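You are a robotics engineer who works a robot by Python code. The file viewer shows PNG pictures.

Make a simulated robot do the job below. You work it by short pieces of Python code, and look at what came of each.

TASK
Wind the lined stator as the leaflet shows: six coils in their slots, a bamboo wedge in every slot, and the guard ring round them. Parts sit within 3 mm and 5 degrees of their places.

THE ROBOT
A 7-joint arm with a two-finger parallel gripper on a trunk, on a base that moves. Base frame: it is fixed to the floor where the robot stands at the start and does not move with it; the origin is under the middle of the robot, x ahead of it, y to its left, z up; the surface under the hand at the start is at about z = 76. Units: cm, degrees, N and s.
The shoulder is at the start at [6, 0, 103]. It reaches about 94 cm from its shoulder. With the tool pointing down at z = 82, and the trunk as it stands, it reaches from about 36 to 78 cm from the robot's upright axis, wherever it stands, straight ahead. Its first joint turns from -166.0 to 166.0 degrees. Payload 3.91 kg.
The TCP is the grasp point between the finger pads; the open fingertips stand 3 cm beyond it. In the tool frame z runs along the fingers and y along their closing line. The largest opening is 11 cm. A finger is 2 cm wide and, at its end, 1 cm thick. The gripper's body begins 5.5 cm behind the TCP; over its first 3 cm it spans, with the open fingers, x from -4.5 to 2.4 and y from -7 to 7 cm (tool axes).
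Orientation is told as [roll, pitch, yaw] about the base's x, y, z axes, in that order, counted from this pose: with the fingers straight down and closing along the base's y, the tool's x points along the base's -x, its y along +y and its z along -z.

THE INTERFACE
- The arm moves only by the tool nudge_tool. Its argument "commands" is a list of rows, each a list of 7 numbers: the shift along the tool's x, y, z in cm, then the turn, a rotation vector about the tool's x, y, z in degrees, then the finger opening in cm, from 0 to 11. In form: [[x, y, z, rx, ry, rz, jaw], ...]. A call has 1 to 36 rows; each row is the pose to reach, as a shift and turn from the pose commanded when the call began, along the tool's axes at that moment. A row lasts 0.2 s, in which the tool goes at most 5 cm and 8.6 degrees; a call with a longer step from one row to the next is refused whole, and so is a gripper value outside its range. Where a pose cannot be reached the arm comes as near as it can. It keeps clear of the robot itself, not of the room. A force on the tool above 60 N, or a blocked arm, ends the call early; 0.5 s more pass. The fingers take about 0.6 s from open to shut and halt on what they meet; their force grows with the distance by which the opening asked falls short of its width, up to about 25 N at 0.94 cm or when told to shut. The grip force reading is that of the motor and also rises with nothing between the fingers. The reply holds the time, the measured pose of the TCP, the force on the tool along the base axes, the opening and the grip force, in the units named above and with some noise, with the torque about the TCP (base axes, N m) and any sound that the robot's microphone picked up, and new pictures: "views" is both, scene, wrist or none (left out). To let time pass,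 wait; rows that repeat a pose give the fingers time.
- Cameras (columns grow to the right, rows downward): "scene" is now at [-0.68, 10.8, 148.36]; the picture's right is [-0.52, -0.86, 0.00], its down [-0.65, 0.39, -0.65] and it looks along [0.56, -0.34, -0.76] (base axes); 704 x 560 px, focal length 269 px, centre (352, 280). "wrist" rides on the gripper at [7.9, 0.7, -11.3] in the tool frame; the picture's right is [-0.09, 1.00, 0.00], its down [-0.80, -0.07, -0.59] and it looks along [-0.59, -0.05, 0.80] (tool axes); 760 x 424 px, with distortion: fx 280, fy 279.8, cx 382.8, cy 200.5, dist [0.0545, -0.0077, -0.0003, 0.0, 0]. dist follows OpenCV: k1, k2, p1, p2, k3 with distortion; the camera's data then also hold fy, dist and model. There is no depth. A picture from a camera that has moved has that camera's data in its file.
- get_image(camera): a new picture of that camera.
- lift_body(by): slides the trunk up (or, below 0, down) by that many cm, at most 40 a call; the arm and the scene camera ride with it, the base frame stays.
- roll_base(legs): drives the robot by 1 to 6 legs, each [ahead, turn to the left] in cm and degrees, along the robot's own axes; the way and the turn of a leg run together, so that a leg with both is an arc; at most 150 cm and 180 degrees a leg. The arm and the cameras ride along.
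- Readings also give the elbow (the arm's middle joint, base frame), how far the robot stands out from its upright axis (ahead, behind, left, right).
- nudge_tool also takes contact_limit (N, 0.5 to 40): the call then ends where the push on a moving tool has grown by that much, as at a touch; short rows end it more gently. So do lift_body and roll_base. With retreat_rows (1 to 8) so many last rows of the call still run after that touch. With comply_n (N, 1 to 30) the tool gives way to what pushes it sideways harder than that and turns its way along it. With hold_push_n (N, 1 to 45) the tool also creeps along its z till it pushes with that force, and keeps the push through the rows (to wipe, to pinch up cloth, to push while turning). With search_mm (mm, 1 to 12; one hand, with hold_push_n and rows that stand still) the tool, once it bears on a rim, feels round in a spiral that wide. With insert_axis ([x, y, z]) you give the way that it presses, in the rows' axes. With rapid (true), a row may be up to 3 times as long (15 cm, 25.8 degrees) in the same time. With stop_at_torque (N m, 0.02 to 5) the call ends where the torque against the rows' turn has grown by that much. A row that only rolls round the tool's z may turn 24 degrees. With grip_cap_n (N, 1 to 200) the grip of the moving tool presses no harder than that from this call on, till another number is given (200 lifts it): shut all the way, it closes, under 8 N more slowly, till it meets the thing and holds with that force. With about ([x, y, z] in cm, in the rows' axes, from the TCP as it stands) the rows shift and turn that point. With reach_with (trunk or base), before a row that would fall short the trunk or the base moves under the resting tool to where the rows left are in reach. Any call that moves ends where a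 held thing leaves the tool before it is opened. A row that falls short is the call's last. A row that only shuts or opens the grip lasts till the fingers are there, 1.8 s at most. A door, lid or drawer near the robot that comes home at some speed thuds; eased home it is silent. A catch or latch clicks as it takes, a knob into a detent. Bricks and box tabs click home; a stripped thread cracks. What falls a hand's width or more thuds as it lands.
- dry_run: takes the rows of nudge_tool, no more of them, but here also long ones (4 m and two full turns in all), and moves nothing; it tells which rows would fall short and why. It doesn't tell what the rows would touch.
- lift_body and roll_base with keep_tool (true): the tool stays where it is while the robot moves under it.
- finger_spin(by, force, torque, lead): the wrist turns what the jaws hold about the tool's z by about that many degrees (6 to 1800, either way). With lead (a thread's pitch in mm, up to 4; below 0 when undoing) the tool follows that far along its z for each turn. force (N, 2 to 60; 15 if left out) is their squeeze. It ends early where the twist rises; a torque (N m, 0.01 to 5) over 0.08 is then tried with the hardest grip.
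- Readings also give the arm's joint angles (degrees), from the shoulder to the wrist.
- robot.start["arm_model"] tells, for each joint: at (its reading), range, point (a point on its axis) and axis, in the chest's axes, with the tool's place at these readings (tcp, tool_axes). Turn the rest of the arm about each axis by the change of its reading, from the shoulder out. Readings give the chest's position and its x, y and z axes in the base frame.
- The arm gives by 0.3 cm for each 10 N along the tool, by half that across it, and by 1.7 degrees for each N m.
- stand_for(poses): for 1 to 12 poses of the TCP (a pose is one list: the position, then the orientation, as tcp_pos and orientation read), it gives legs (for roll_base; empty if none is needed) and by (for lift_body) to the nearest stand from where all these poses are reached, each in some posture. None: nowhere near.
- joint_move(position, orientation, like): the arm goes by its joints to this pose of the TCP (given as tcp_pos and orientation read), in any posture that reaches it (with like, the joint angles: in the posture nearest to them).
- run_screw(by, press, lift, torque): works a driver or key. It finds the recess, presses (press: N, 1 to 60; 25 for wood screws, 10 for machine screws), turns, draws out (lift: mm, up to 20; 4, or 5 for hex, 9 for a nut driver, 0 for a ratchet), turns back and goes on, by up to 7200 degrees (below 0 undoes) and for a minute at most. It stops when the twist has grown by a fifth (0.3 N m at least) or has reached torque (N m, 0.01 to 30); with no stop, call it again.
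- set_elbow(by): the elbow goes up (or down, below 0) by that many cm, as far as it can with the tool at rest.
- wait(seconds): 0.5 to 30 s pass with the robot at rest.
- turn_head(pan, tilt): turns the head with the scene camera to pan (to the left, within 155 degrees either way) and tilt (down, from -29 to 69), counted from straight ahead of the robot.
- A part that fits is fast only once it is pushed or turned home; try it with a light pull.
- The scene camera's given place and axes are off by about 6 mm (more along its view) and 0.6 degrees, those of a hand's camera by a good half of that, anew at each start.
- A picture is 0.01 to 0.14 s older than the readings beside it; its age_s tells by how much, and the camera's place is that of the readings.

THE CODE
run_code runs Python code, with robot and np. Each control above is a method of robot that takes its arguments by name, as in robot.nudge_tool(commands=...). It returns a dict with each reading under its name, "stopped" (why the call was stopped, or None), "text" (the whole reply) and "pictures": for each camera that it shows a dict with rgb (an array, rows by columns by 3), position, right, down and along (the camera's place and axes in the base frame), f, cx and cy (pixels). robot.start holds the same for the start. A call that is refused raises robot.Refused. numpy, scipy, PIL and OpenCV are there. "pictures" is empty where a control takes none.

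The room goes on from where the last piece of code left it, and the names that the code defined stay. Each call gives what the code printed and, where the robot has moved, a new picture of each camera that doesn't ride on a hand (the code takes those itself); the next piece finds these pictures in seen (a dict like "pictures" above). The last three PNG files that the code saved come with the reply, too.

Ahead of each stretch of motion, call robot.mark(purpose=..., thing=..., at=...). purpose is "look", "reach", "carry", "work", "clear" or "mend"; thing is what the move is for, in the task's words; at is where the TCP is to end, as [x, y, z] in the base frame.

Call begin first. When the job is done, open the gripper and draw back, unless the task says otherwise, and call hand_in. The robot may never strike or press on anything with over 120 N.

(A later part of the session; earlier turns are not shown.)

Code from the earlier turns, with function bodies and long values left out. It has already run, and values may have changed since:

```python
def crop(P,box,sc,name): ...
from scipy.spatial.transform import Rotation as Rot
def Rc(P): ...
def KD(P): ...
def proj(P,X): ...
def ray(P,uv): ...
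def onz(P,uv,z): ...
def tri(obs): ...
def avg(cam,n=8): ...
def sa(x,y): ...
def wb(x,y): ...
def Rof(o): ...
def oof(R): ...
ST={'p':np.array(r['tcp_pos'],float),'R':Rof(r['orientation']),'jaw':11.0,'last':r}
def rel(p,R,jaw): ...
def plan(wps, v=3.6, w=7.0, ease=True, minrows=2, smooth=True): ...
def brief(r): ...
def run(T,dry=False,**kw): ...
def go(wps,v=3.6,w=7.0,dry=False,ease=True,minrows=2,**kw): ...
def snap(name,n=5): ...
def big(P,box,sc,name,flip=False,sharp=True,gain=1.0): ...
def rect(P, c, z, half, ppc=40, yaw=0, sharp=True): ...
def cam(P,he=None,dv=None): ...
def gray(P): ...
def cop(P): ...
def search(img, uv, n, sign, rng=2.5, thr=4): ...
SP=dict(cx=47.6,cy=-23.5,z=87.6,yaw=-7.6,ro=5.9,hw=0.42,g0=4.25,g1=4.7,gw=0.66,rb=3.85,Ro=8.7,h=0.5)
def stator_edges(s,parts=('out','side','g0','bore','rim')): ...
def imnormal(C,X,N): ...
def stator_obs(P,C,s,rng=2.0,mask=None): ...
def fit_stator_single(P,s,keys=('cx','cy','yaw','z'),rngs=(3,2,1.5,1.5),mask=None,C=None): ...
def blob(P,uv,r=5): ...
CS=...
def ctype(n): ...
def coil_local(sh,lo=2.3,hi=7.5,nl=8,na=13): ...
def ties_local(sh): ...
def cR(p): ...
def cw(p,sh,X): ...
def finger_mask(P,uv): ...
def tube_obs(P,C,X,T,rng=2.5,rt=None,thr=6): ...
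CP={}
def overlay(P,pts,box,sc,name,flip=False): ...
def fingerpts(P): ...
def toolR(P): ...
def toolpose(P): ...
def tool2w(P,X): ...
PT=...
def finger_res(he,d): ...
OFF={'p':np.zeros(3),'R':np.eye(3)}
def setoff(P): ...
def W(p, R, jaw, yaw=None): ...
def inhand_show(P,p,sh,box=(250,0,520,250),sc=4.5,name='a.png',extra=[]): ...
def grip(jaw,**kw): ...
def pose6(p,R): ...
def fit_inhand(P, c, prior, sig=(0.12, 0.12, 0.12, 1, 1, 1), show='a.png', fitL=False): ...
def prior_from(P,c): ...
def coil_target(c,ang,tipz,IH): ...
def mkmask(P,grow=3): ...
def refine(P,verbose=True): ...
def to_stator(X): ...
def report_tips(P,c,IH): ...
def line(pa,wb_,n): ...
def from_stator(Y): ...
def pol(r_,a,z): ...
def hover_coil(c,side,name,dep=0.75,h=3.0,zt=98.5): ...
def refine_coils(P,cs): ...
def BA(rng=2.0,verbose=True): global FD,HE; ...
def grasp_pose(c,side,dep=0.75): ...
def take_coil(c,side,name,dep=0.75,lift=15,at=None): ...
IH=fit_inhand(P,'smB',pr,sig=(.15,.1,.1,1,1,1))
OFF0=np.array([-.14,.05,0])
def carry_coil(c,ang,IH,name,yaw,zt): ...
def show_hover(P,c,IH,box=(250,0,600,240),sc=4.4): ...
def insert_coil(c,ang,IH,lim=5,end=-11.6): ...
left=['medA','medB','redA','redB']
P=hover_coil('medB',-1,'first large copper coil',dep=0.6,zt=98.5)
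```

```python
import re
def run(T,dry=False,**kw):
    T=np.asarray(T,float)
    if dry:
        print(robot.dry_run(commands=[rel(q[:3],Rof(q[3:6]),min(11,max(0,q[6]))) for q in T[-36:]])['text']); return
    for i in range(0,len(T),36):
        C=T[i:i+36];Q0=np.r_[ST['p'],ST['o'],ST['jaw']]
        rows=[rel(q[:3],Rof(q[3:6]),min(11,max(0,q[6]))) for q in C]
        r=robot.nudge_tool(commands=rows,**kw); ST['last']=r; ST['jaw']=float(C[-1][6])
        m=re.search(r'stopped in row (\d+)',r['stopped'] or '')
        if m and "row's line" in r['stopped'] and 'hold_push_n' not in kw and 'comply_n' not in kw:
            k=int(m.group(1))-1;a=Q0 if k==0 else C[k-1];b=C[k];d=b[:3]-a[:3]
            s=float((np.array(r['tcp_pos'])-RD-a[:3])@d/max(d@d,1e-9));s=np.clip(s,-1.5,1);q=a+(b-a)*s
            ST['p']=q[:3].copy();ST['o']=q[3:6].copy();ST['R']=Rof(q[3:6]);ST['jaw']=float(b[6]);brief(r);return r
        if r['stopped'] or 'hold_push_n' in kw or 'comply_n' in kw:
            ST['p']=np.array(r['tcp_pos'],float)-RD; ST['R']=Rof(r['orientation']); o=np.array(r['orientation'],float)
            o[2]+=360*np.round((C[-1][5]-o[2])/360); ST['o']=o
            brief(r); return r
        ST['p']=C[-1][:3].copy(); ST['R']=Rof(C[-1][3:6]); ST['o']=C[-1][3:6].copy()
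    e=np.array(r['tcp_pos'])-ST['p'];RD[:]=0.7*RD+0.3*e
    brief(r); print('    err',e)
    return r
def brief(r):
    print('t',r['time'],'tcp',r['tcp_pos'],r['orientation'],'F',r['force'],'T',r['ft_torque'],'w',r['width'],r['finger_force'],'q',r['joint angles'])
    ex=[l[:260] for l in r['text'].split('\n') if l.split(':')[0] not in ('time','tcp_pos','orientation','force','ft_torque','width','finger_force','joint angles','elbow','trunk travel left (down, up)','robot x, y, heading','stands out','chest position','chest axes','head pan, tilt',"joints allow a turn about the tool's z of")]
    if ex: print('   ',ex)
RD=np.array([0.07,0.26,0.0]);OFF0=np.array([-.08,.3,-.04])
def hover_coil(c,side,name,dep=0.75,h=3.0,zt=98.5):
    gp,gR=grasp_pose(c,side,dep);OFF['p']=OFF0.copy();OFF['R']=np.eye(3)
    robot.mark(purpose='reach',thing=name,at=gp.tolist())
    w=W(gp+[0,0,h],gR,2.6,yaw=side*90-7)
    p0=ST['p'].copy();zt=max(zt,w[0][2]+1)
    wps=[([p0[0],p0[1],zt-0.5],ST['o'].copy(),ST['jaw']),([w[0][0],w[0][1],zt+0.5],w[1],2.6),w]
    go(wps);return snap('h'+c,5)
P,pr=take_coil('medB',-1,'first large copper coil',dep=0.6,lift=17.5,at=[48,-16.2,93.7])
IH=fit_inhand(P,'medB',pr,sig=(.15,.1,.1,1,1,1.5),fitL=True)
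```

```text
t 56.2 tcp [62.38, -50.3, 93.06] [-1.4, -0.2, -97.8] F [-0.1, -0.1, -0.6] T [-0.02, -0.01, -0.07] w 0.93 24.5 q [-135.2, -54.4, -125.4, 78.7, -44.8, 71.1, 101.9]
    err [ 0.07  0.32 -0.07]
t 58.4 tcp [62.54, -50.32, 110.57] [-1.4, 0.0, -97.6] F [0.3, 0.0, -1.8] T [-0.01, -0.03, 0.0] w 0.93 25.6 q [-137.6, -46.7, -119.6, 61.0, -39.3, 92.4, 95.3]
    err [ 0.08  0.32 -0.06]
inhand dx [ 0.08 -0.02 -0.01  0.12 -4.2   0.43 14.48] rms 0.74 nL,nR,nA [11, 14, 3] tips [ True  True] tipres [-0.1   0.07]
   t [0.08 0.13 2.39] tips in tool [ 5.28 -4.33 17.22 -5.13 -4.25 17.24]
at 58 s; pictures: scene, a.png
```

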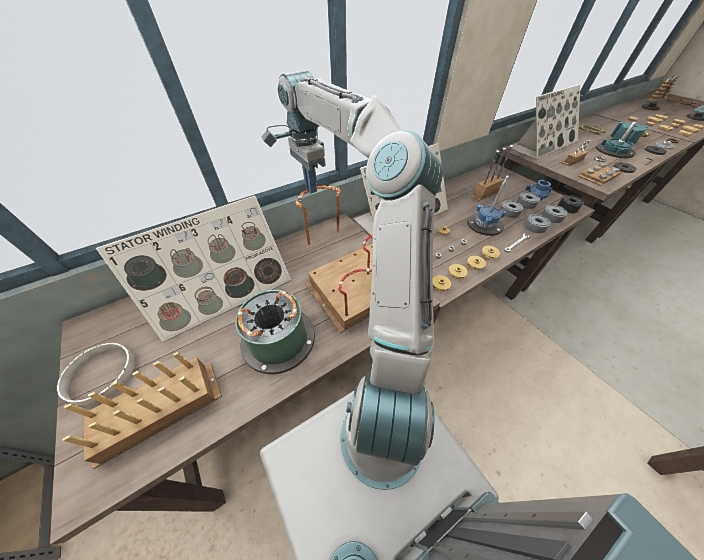

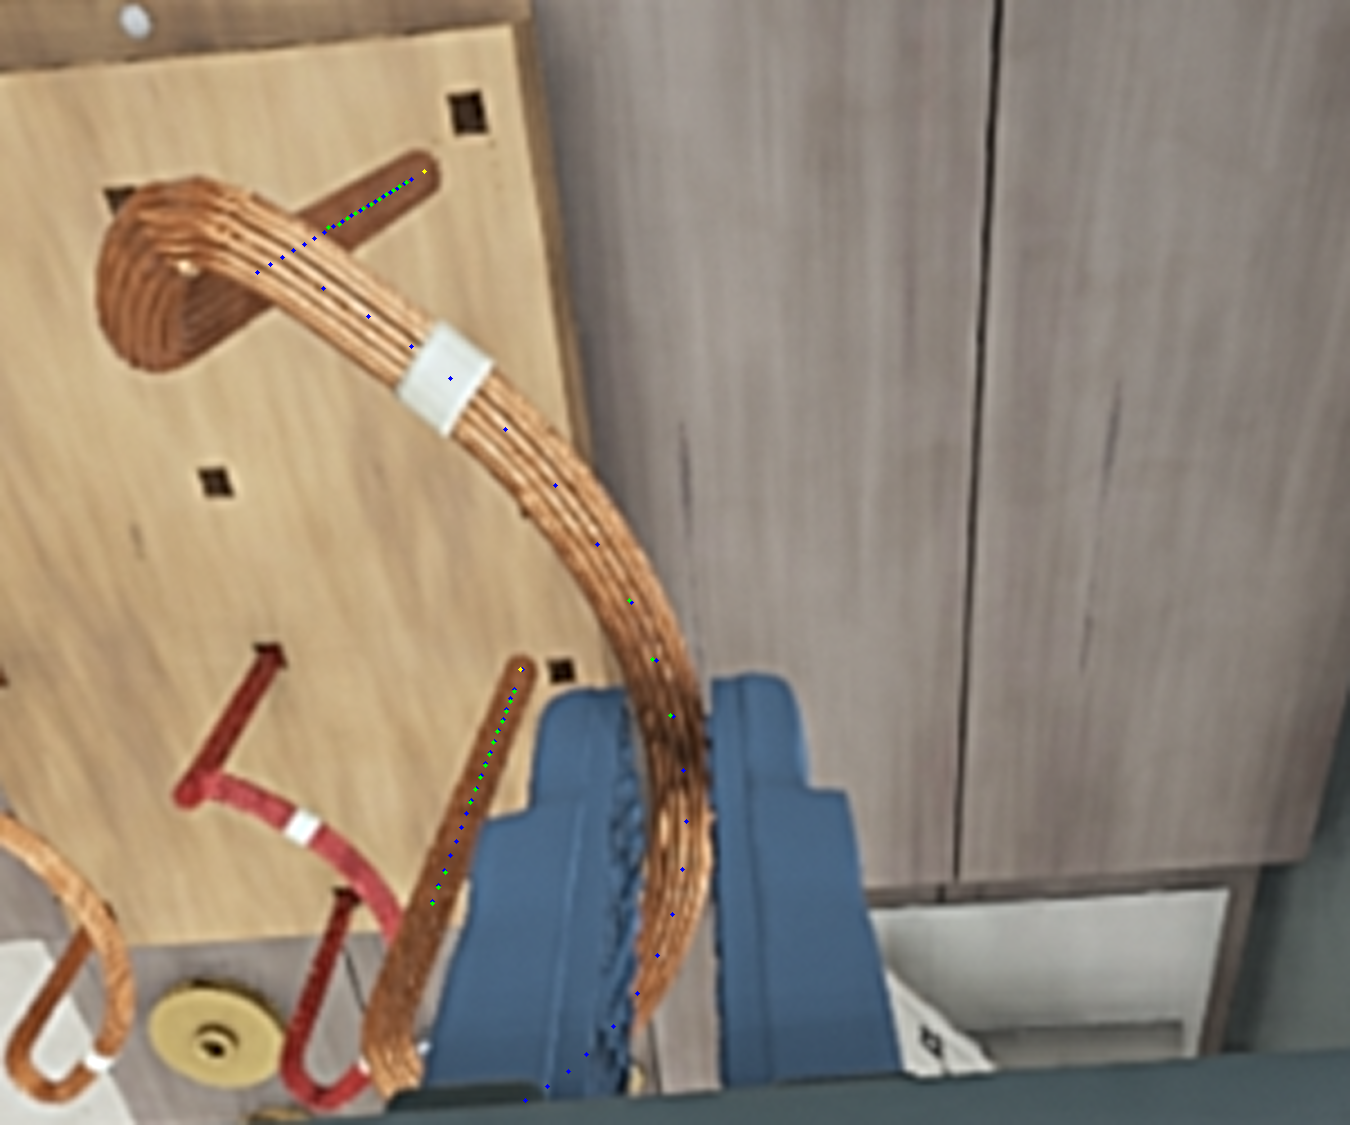

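```python
IH=fit_inhand(P,'medB',IH,sig=(.15,.1,.1,1,3,1.5),fitL=True,show=None)
Pl=P
P=carry_coil('medB',90,IH,'first large copper coil',-7,110.8)
show_hover(P,'medB',IH,box=(200,0,550,250))
```

```text
inhand dx [-0.   -0.01 -0.01  0.03 -0.07  0.   14.47] rms 0.25 nL,nR,nA [12, 14, 3] tips [ True  True] tipres [-0.08  0.05]
   t [0.08 0.12 2.38] tips in tool [ 5.29 -4.32 17.2  -5.13 -4.24 17.23]
t 61.8 tcp [48.13, -16.09, 105.84] [-4.2, 0.2, -8.0] F [-0.5, 0.4, -1.2] T [0.06, 0.0, 0.04] w 0.93 24.8 q [-140.6, -35.9, -91.7, 109.9, -39.9, 76.8, 60.4]
    err [0.   0.37 0.04]
   refine dv [-0.1   0.05 -0.03  0.01  0.01  0.07] n 101 rms 0.18
   tip slot 165.0 r 5.53 tang -0.04 z 0.87
   tip slot 15.0 r 5.30 tang 0.11 z 0.83
   coil rpy [ 0.23  0.05 82.41]
   off [-0.12  0.4   0.1 ] [-0.02  0.23  0.04]
at 62 s; pictures: scene, a.png
```

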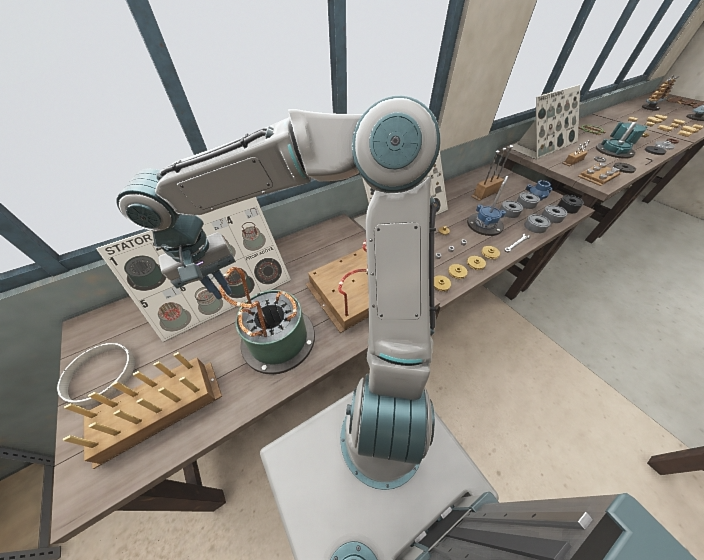

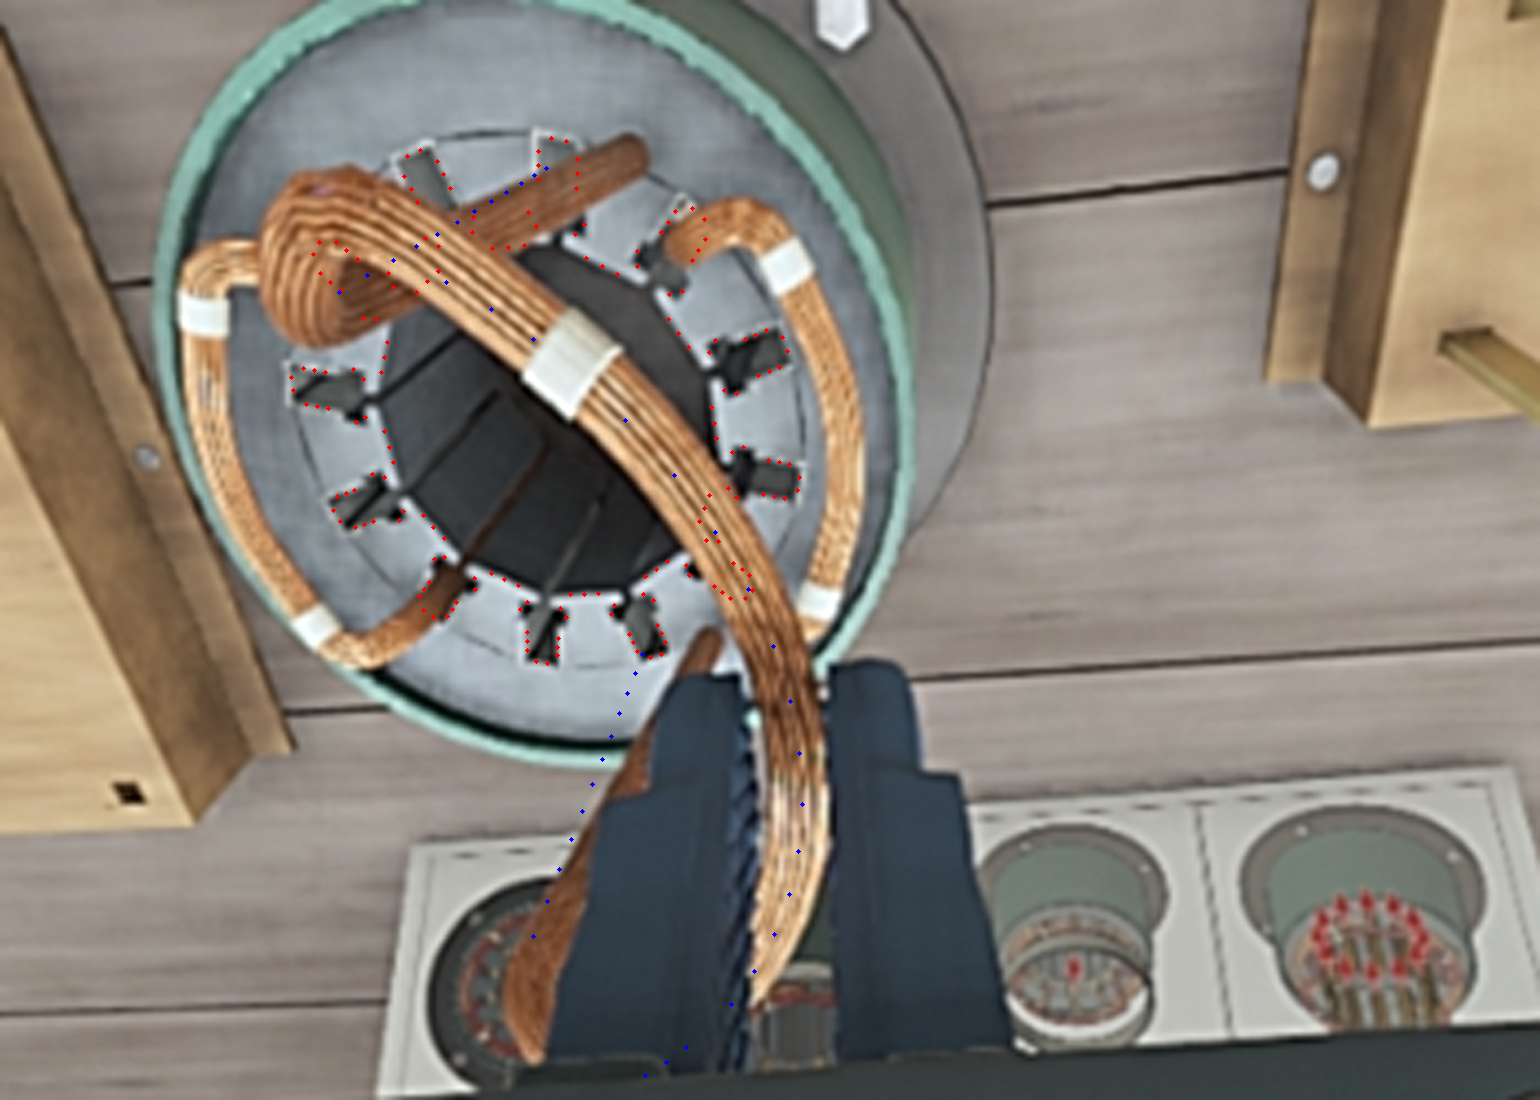

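```python
def rotin(IH,deg): return IH[0],IH[1]@Rot.from_euler('y',deg,degrees=True).as_matrix()
P2=snap('c2',6);P2['dv']=P['dv'].copy()
IHa=fit_inhand(P,'medB',rotin(IH,-6),sig=(.08,.08,.08,1,3,1),show=None)
IHb=fit_inhand(P2,'medB',rotin(IH,-6),sig=(.08,.08,.08,1,3,1))
report_tips(P2,'medB',IHb)
```

```text
inhand dx [-0.04 -0.01 -0.03  0.17 -0.58 -0.08 14.46] rms 0.50 nL,nR,nA [12, 0, 4] tips [ True  True] tipres [-0.14  0.21]
   t [0.04 0.11 2.35] tips in tool [ 5.31 -2.6  17.56 -5.1  -2.53 17.62]
inhand dx [-0.04 -0.01 -0.03  0.17 -0.56 -0.09 14.46] rms 0.53 nL,nR,nA [12, 0, 4] tips [ True  True] tipres [-0.15  0.22]
   t [0.04 0.11 2.35] tips in tool [ 5.31 -2.6  17.56 -5.1  -2.54 17.62]
   tip slot 135.0 r 6.20 tang 1.56 z 0.38
   tip slot 45.0 r 5.97 tang -1.38 z 0.31
   coil rpy [ 0.41 -6.51 82.29]
at 62 s; pictures: a.png
```

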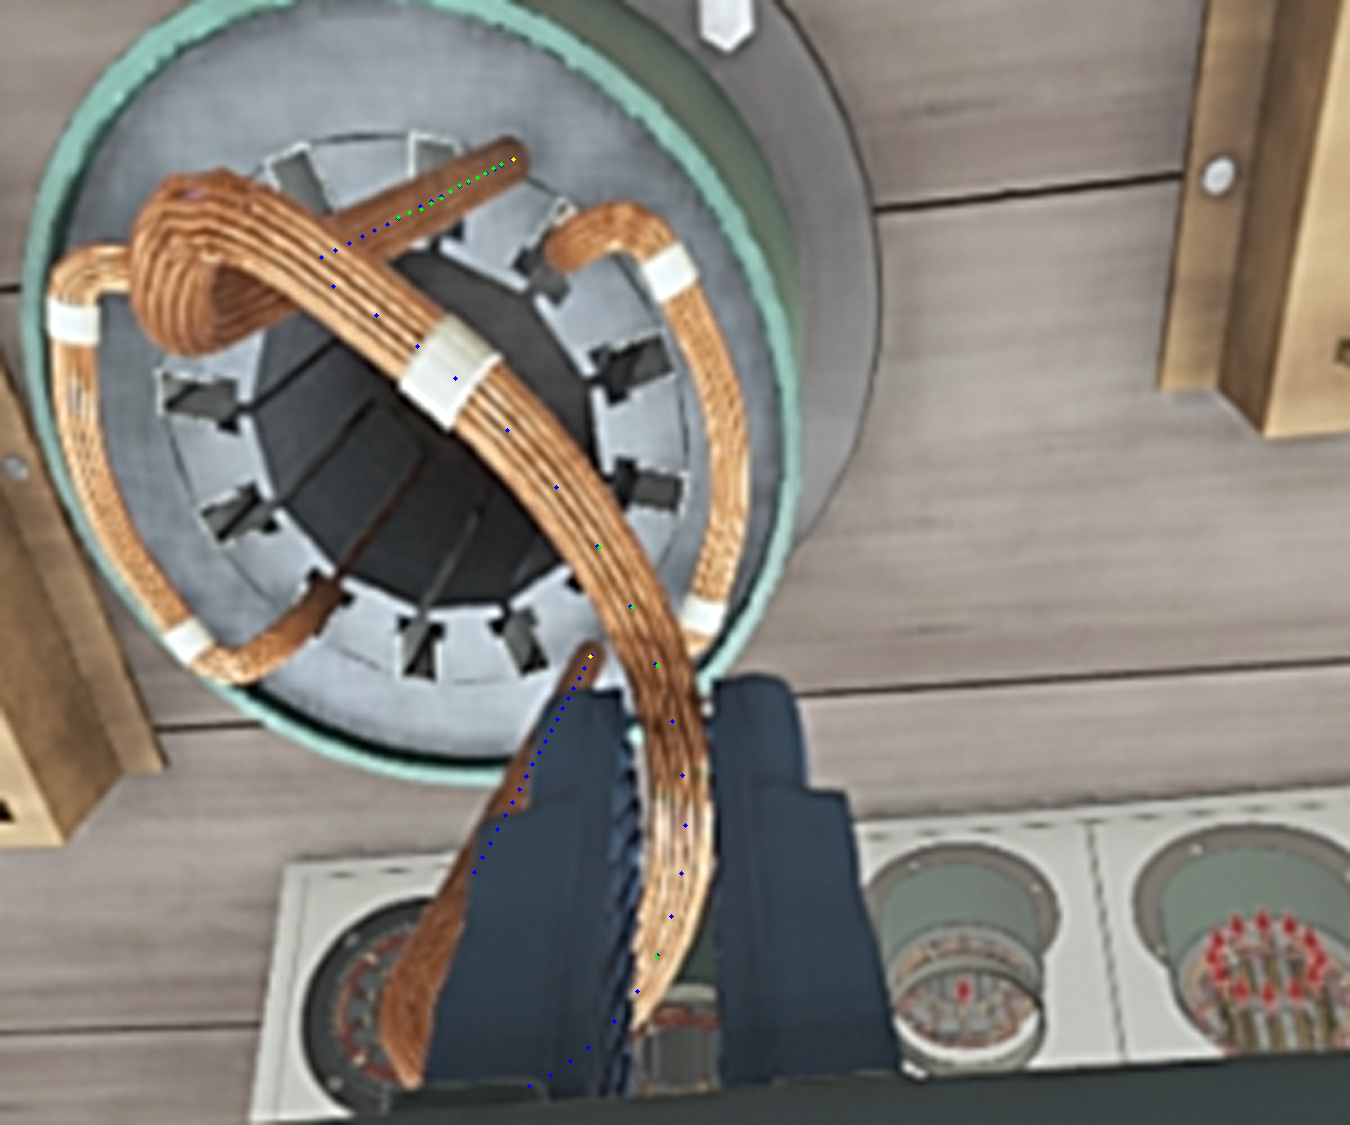

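```python
def tips_tool(c,IH):
    sh=CS[ctype(c)];a=np.radians(sh['a']);X=np.array([[sh['rl']*np.cos(a),s*sh['rl']*np.sin(a),-sh['L']] for s in(1,-1)])
    return (X-[sh['Ra'],0,0])@IH[1].T+IH[0]
def tilted_target(c,ang,tipz,IH,tilt):
    # coil tilted by `tilt` about the line through its tips, tips over the slots
    sh=CS[ctype(c)];Rw=Rot.from_euler('z',SP['yaw']+ang,degrees=True).as_matrix();xm=sh['rl']*np.cos(np.radians(sh['a']))
    mid=np.array([SP['cx'],SP['cy'],SP['z']+tipz])+Rw@[xm,0,0];Rcw=Rw@Rot.from_euler('y',tilt,degrees=True).as_matrix()
    R=Rcw@IH[1].T;return mid-R@tips_tool(c,IH).mean(0),R
IH=IHb;setoff(P2)
w1=W(*tilted_target('medB',90,0.6,IH,-6.5),0);print(w1,ST['p'],ST['o'])
go([w1],v=0.7)
P=snap('c3',6);refine(P);IH=fit_inhand(P,'medB',IH,sig=(.06,.06,.06,.7,3,.7));report_tips(P,'medB',IH);setoff(P)
```

```text
off [-0.12  0.4   0.1 ] [-0.02  0.23  0.04]
(array([ 47.9 , -18.2 , 106.06]), array([-4.27, -0.58, -8.03]), 0) [ 48.13 -16.46 105.8 ] [-4.27 -0.17 -8.06]
t 63.3 tcp [47.94, -17.97, 105.98] [-4.4, -0.3, -8.1] F [-0.5, -0.4, -2.0] T [0.07, 0.0, 0.0] w 0.93 25.4 q [-136.7, -36.0, -89.7, 111.0, -40.5, 77.0, 58.9]
    err [ 0.04  0.23 -0.08]
   refine dv [ 0.01 -0.03 -0.02 -0.   -0.    0.04] n 99 rms 0.16
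inhand dx [ 0.02 -0.04 -0.   -0.09 -0.9   0.14 14.47] rms 0.80 nL,nR,nA [14, 0, 0] tips [ True False] tipres [-0.  -1.3]
   t [0.05 0.07 2.35] tips in tool [ 5.29 -2.41 17.61 -5.12 -2.32 17.65]
   tip slot 165.0 r 5.32 tang -0.11 z 0.43
   tip slot 15.0 r 5.51 tang 0.06 z 0.45
   coil rpy [-0.12 -7.28 82.41]
   off [-0.05  0.31 -0.02] [-0.14  0.23 -0.06]
at 63 s; pictures: scene, a.png
```

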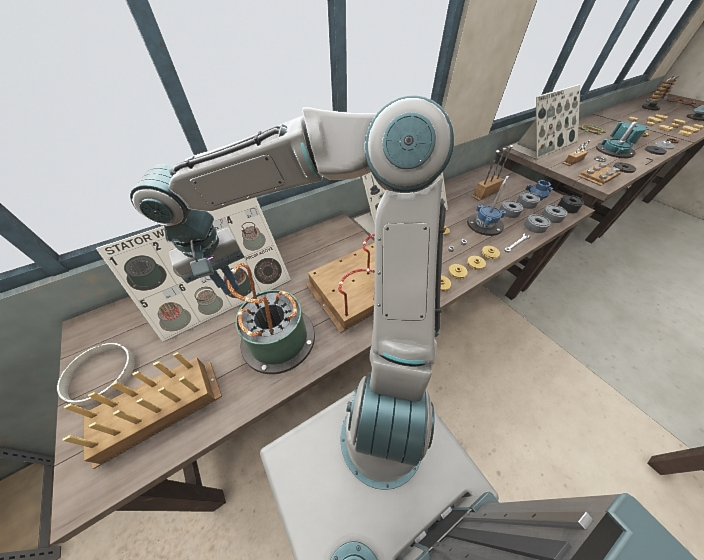

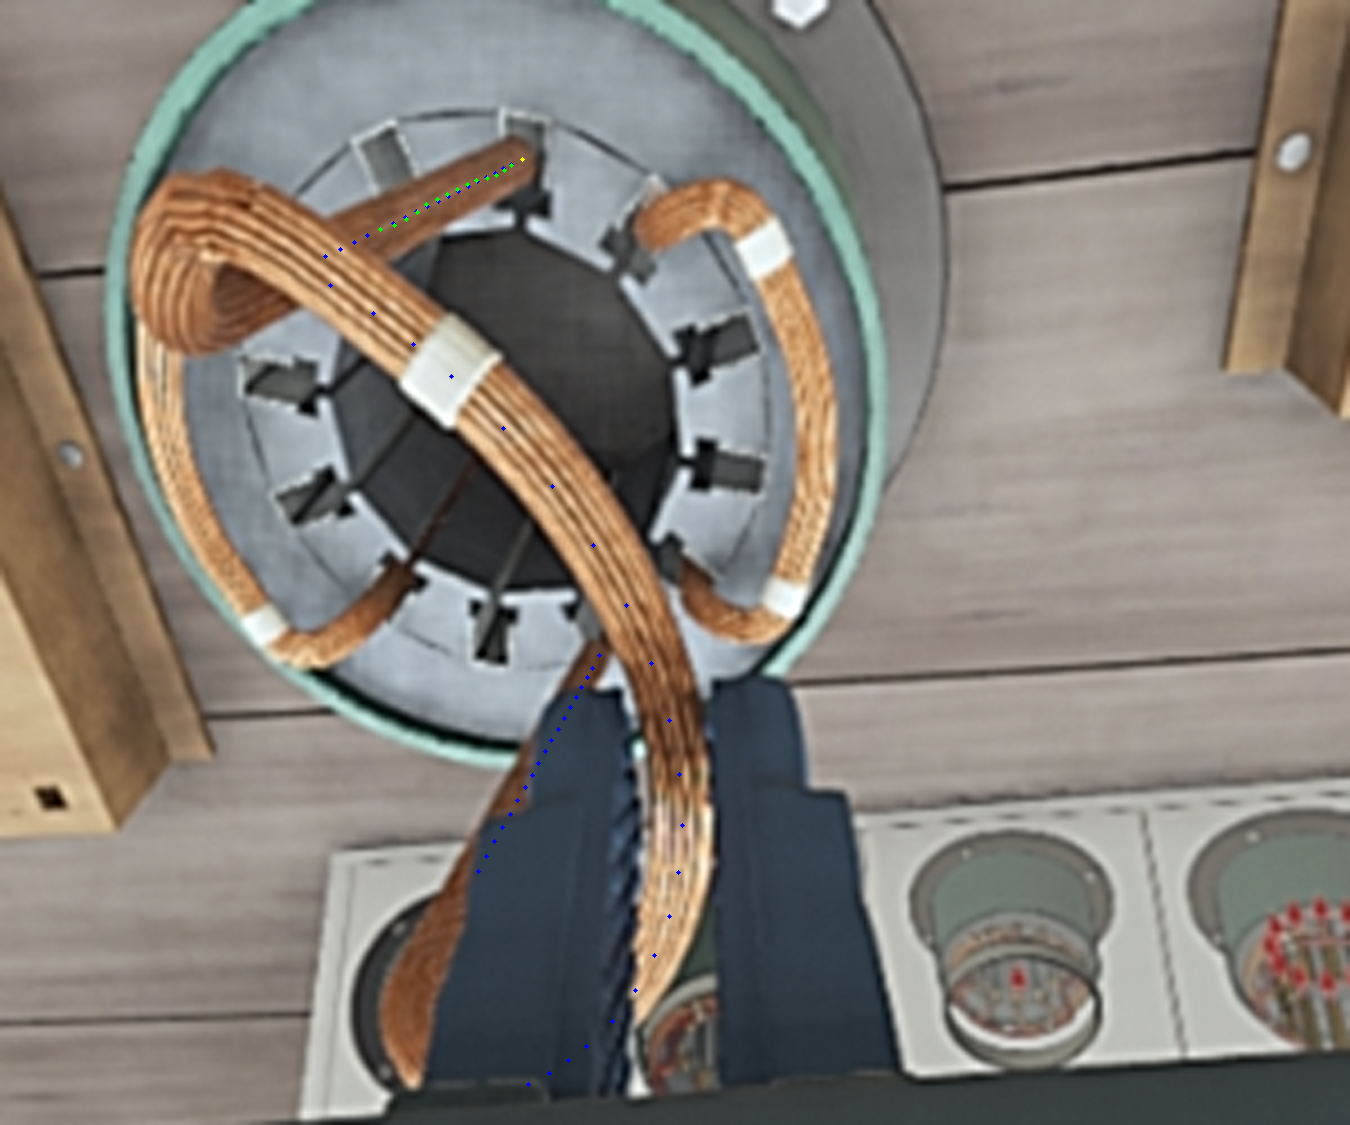

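```python
def arc_at(c,ang,tipz,tilt,lead=0):
    sh=CS[ctype(c)];Rw=Rot.from_euler('z',SP['yaw']+ang,degrees=True).as_matrix();xm=sh['rl']*np.cos(np.radians(sh['a']))
    mid=np.array([SP['cx'],SP['cy'],SP['z']+tipz])+Rw@[xm-lead,0,0]
    return mid+Rw@Rot.from_euler('y',tilt,degrees=True).as_matrix()@[sh['Ra']-xm,0,sh['L']]
def coil_tilt(P,IH,ang):
    Rw=Rot.from_euler('z',SP['yaw']+ang,degrees=True).as_matrix();return Rot.from_matrix(Rw.T@toolpose(P)[1]@IH[1]).as_euler('xyz',degrees=True)
def righting_rows(c,ang,IH,tilt,lead):
    Rt=tilted_target(c,ang,0,IH,tilt)[1]
    f=lambda z,t,l=0:W(arc_at(c,ang,z,t,l)-Rt@IH[0],Rt,0)
    a,b,d,e=f(0.1,tilt,lead),f(-0.75,tilt,lead*0.8),f(-1.2,tilt*0.4),f(-2.2,0)
    return np.r_[line(None,a,1),line(a,b,3),line(b,d,3),line(d,e,3)],f
tilt=coil_tilt(P,IH,90)[1];print(tilt)
T,fz=righting_rows('medB',90,IH,tilt,0.1)
run(T,contact_limit=4)
P=snap('c4',6);refine(P);IHn=fit_inhand(P,'medB',rotin(IH,-tilt) if not ST['last']['stopped'] else IH,sig=(.06,.06,.06,.7,3,.7));report_tips(P,'medB',IHn);setoff(P)
```

```text
-7.279607641410888
t 65.6 tcp [48.17, -16.24, 102.79] [-4.8, -0.3, -8.2] F [-0.2, -0.2, -1.1] T [-0.08, 0.0, -0.01] w 0.93 25.0 q [-142.3, -37.2, -94.7, 113.0, -42.7, 73.1, 62.6]
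    err [ 0.09  0.18 -0.05]
   refine dv [ 0.09 -0.06  0.09 -0.02 -0.01  0.06] n 84 rms 0.22
inhand dx [ 0.03 -0.02 -0.01 -0.62  0.67  1.33 14.46] rms 0.92 nL,nR,nA [3, 4, 0] tips [ True False] tipres [     0.24 196255.17]
   t [0.08 0.05 2.34] tips in tool [ 5.01 -4.64 17.17 -5.39 -4.31 17.08]
   tip slot 165.0 r 5.02 tang 0.34 z -2.26
   tip slot 15.0 r 5.62 tang -0.24 z -2.14
   coil rpy [-0.65  0.92 83.74]
   off [-0.05  0.27 -0.11] [-0.39  0.21 -0.02]
at 66 s; pictures: scene, a.png
```

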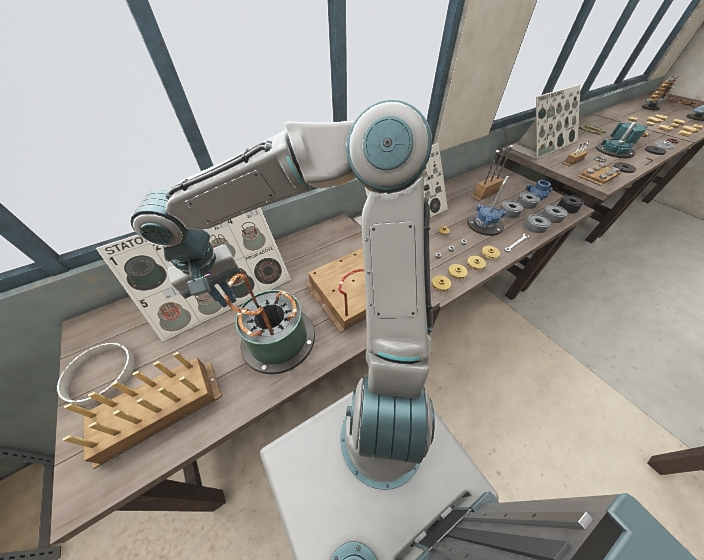

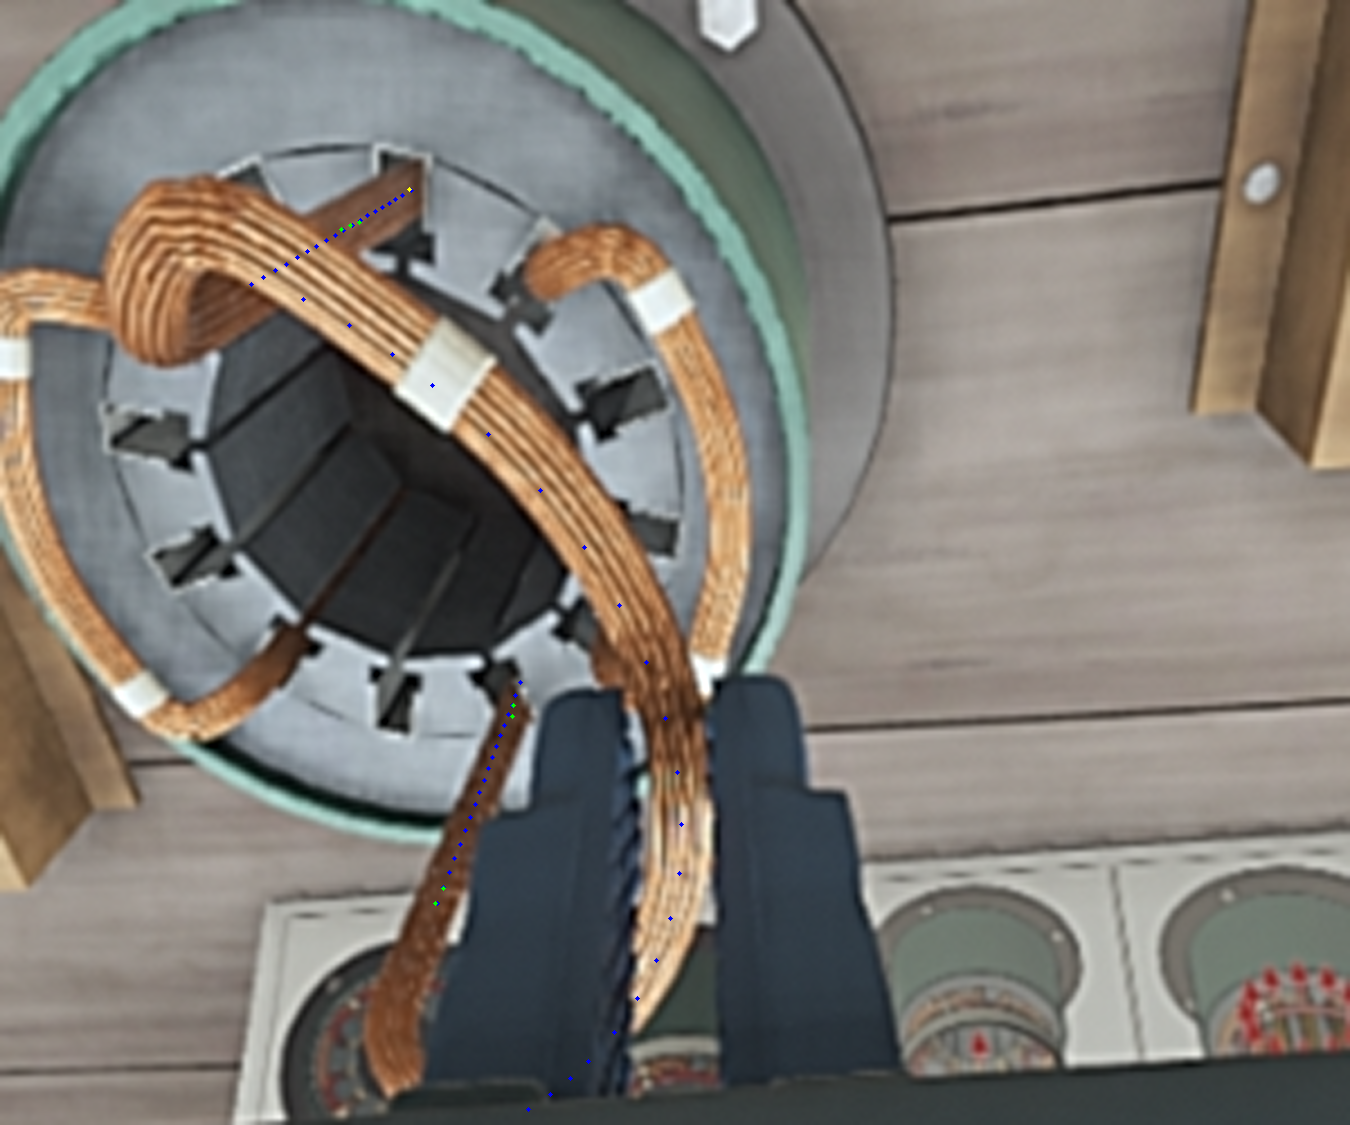

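```python
IH=rotin(IH,-tilt);report_tips(P,'medB',IH)
OFF['p']=0.5*OFF['p']+0.5*OFF0
w3=fz(-11.6,0);w2=fz(-3,0)
run(np.r_[line(None,w2,2),line(w2,w3,18)],contact_limit=6)
P=snap('imedB',5);refine(P);report_tips(P,'medB',IH);big(P,(100,0,570,250),3.3,'a.png');
```

```text
tip slot 165.0 r 5.34 tang 0.11 z -2.28
   tip slot 15.0 r 5.39 tang -0.11 z -2.27
   coil rpy [-0.05  0.25 82.41]
t 70.3 tcp [48.08, -16.03, 93.87] [-3.9, -0.2, -8.1] F [0.4, 0.5, -0.2] T [0.04, -0.03, 0.01] w 0.93 25.0 q [-148.4, -42.9, -104.7, 119.4, -51.8, 62.8, 69.3]
    ["stopped in row 20: the force on the tool changed by as much as was asked; the commanded pose now lies on the row's line, as far along as the tool got"]
   refine dv [-0.07 -0.04 -0.03  0.01 -0.02 -0.07] n 111 rms 0.28
   tip slot 165.0 r 5.52 tang -0.21 z -11.22
   tip slot 15.0 r 5.39 tang 0.25 z -11.22
   coil rpy [ 0.02 -0.64 82.39]
at 70 s; pictures: scene, a.png
```

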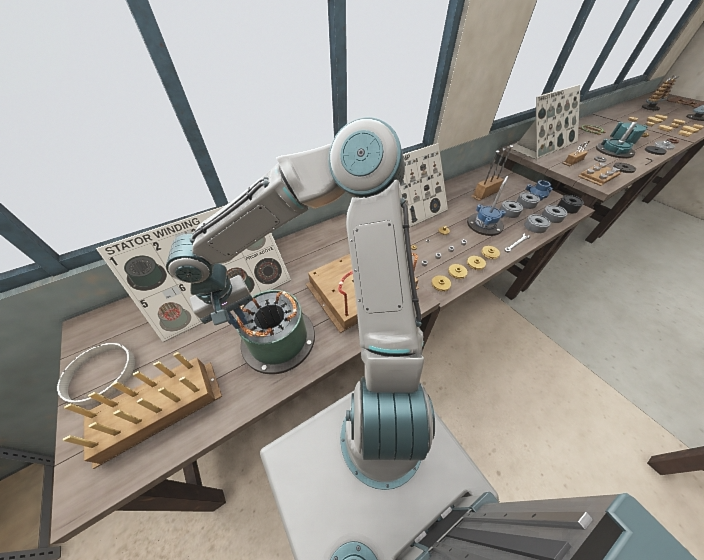

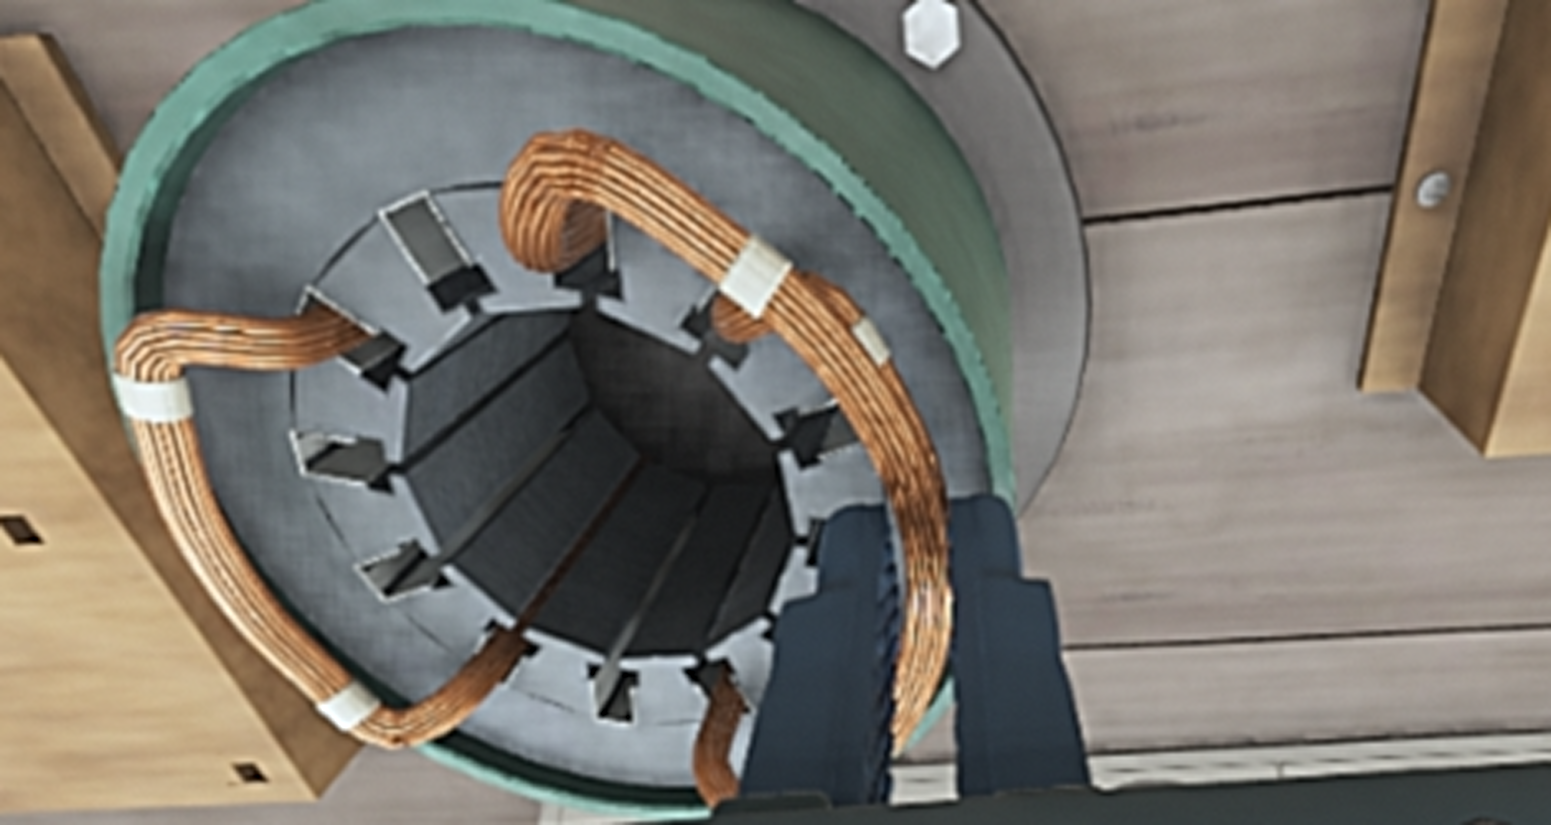

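```python
robot.mark(purpose='clear',thing='first large copper coil',at=(ST['p']+[0,0,5]).tolist())
grip(2.2)
left=['medA','redA','redB']
P=hover_coil('medA',1,'second large copper coil',dep=0.6,zt=99);refine_coils(P,left);setoff(P)
inhand_show(P,CP['medA'],CS['med'],box=(150,0,600,260),sc=3.3,extra=[(fingerpts(P),(255,0,0))])
```

```text
t 70.9 tcp [48.11, -16.03, 93.87] [-4.2, 0.1, -8.1] F [-0.4, -1.0, -0.1] T [-0.01, 0.03, -0.04] w 2.23 0.0 q [-148.8, -43.0, -105.0, 119.1, -51.6, 63.4, 69.3]
    ['mean force: [-0.19, 0.19, -0.41]']
    err [ 0.02  0.36 -0.04]
t 75.0 tcp [40.61, -62.65, 96.17] [2.0, -0.1, 82.3] F [-0.2, 1.1, -1.0] T [-0.01, 0.0, 0.02] w 2.56 0.1 q [-90.7, -69.0, -87.9, 102.4, -68.6, 89.3, -78.8]
    err [0.07 0.21 0.2 ]
   refine dv [-0.02 -0.08 -0.03  0.01  0.01  0.  ] n 40 rms 0.25
   off [-0.02  0.32  0.24] [ 0.01  0.25 -0.02]
at 75 s; pictures: scene, a.png
```

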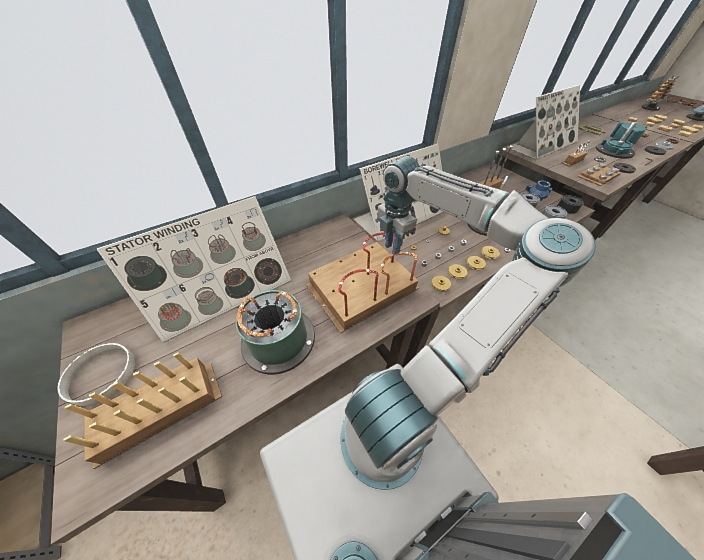

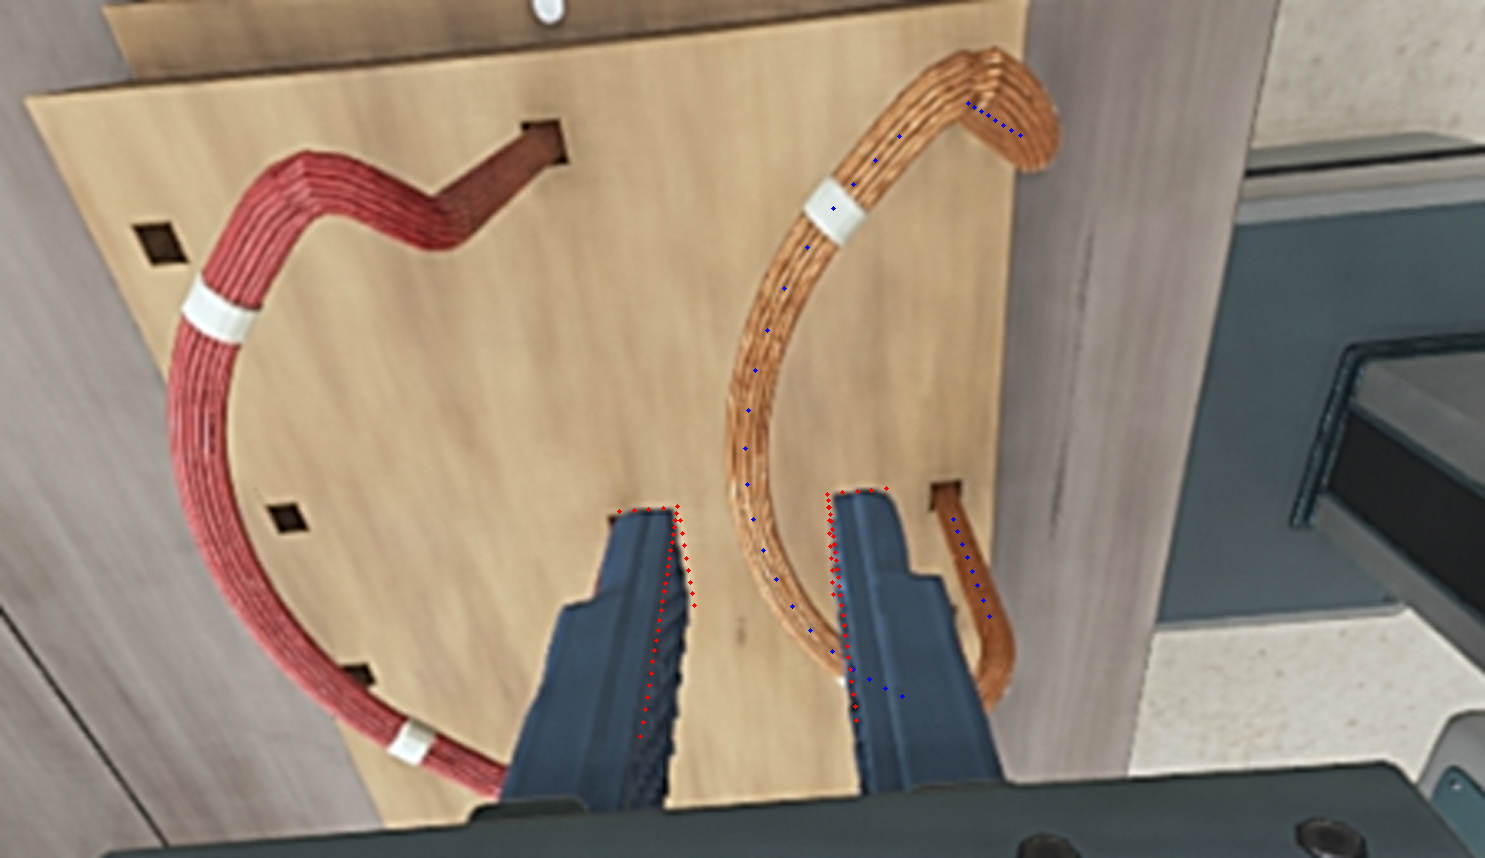

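```python
CS['med']['L']=14.35
P,pr=take_coil('medA',1,'second large copper coil',dep=0.6,lift=18.6,at=[46.1,-29.9,93.8])
def fit_scan(P,c,pr,tilts,sig=(.12,.08,.08,1,3,1.5),**kw):
    # pick the starting tilt with the most leg edges found
    sh=CS[ctype(c)];X,T,tg=coil_local(sh,lo=sh['L']-9.5,hi=sh['L']-1.0,nl=18);best=None;lg=np.array(tg)!='A'
    for t in tilts:
        I=rotin(pr,t);Xw=(X-[sh['Ra'],0,0])@I[1].T+I[0];q,n,ok,_=tube_obs(P,cam(PT),Xw,T@I[1].T,2.5)
        e=np.abs(((proj(cam(PT),Xw)-q)*n).sum(1));s=(ok*lg*np.exp(-e**2/6)).sum()
        if best is None or s>best[0]:best=(s,t)
    print('   scan',best);return fit_inhand(P,c,rotin(pr,best[1]),sig=sig,**kw)
IH=fit_scan(P,'medA',pr,np.arange(-14,2,.5),fitL=True)
```

```text
t 77.2 tcp [40.52, -62.54, 92.77] [1.4, 0.1, 82.0] F [-1.4, -0.2, 0.5] T [0.04, 0.04, -0.21] w 0.97 25.1 q [-90.9, -66.9, -94.1, 104.4, -68.2, 82.1, -78.9]
    err [0.03 0.34 0.08]
t 79.3 tcp [40.74, -62.56, 111.33] [1.3, -0.1, 82.4] F [-0.6, 0.2, -1.8] T [-0.05, -0.07, 0.01] w 0.96 24.7 q [-91.4, -54.9, -81.9, 88.6, -54.7, 98.7, -87.1]
    err [0.09 0.37 0.04]
   scan (np.float64(13.53056275219491), np.float64(-3.0))
inhand dx [ 0.01  0.03 -0.   -0.08 -1.6   1.78 14.2 ] rms 0.38 nL,nR,nA [11, 6, 4] tips [ True  True] tipres [ 0.06 -0.1 ]
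   t [ 0.01 -0.12  2.4 ] tips in tool [-5.01  4.38 17.01  5.4   4.05 16.97]
at 79 s; pictures: scene, a.png
```

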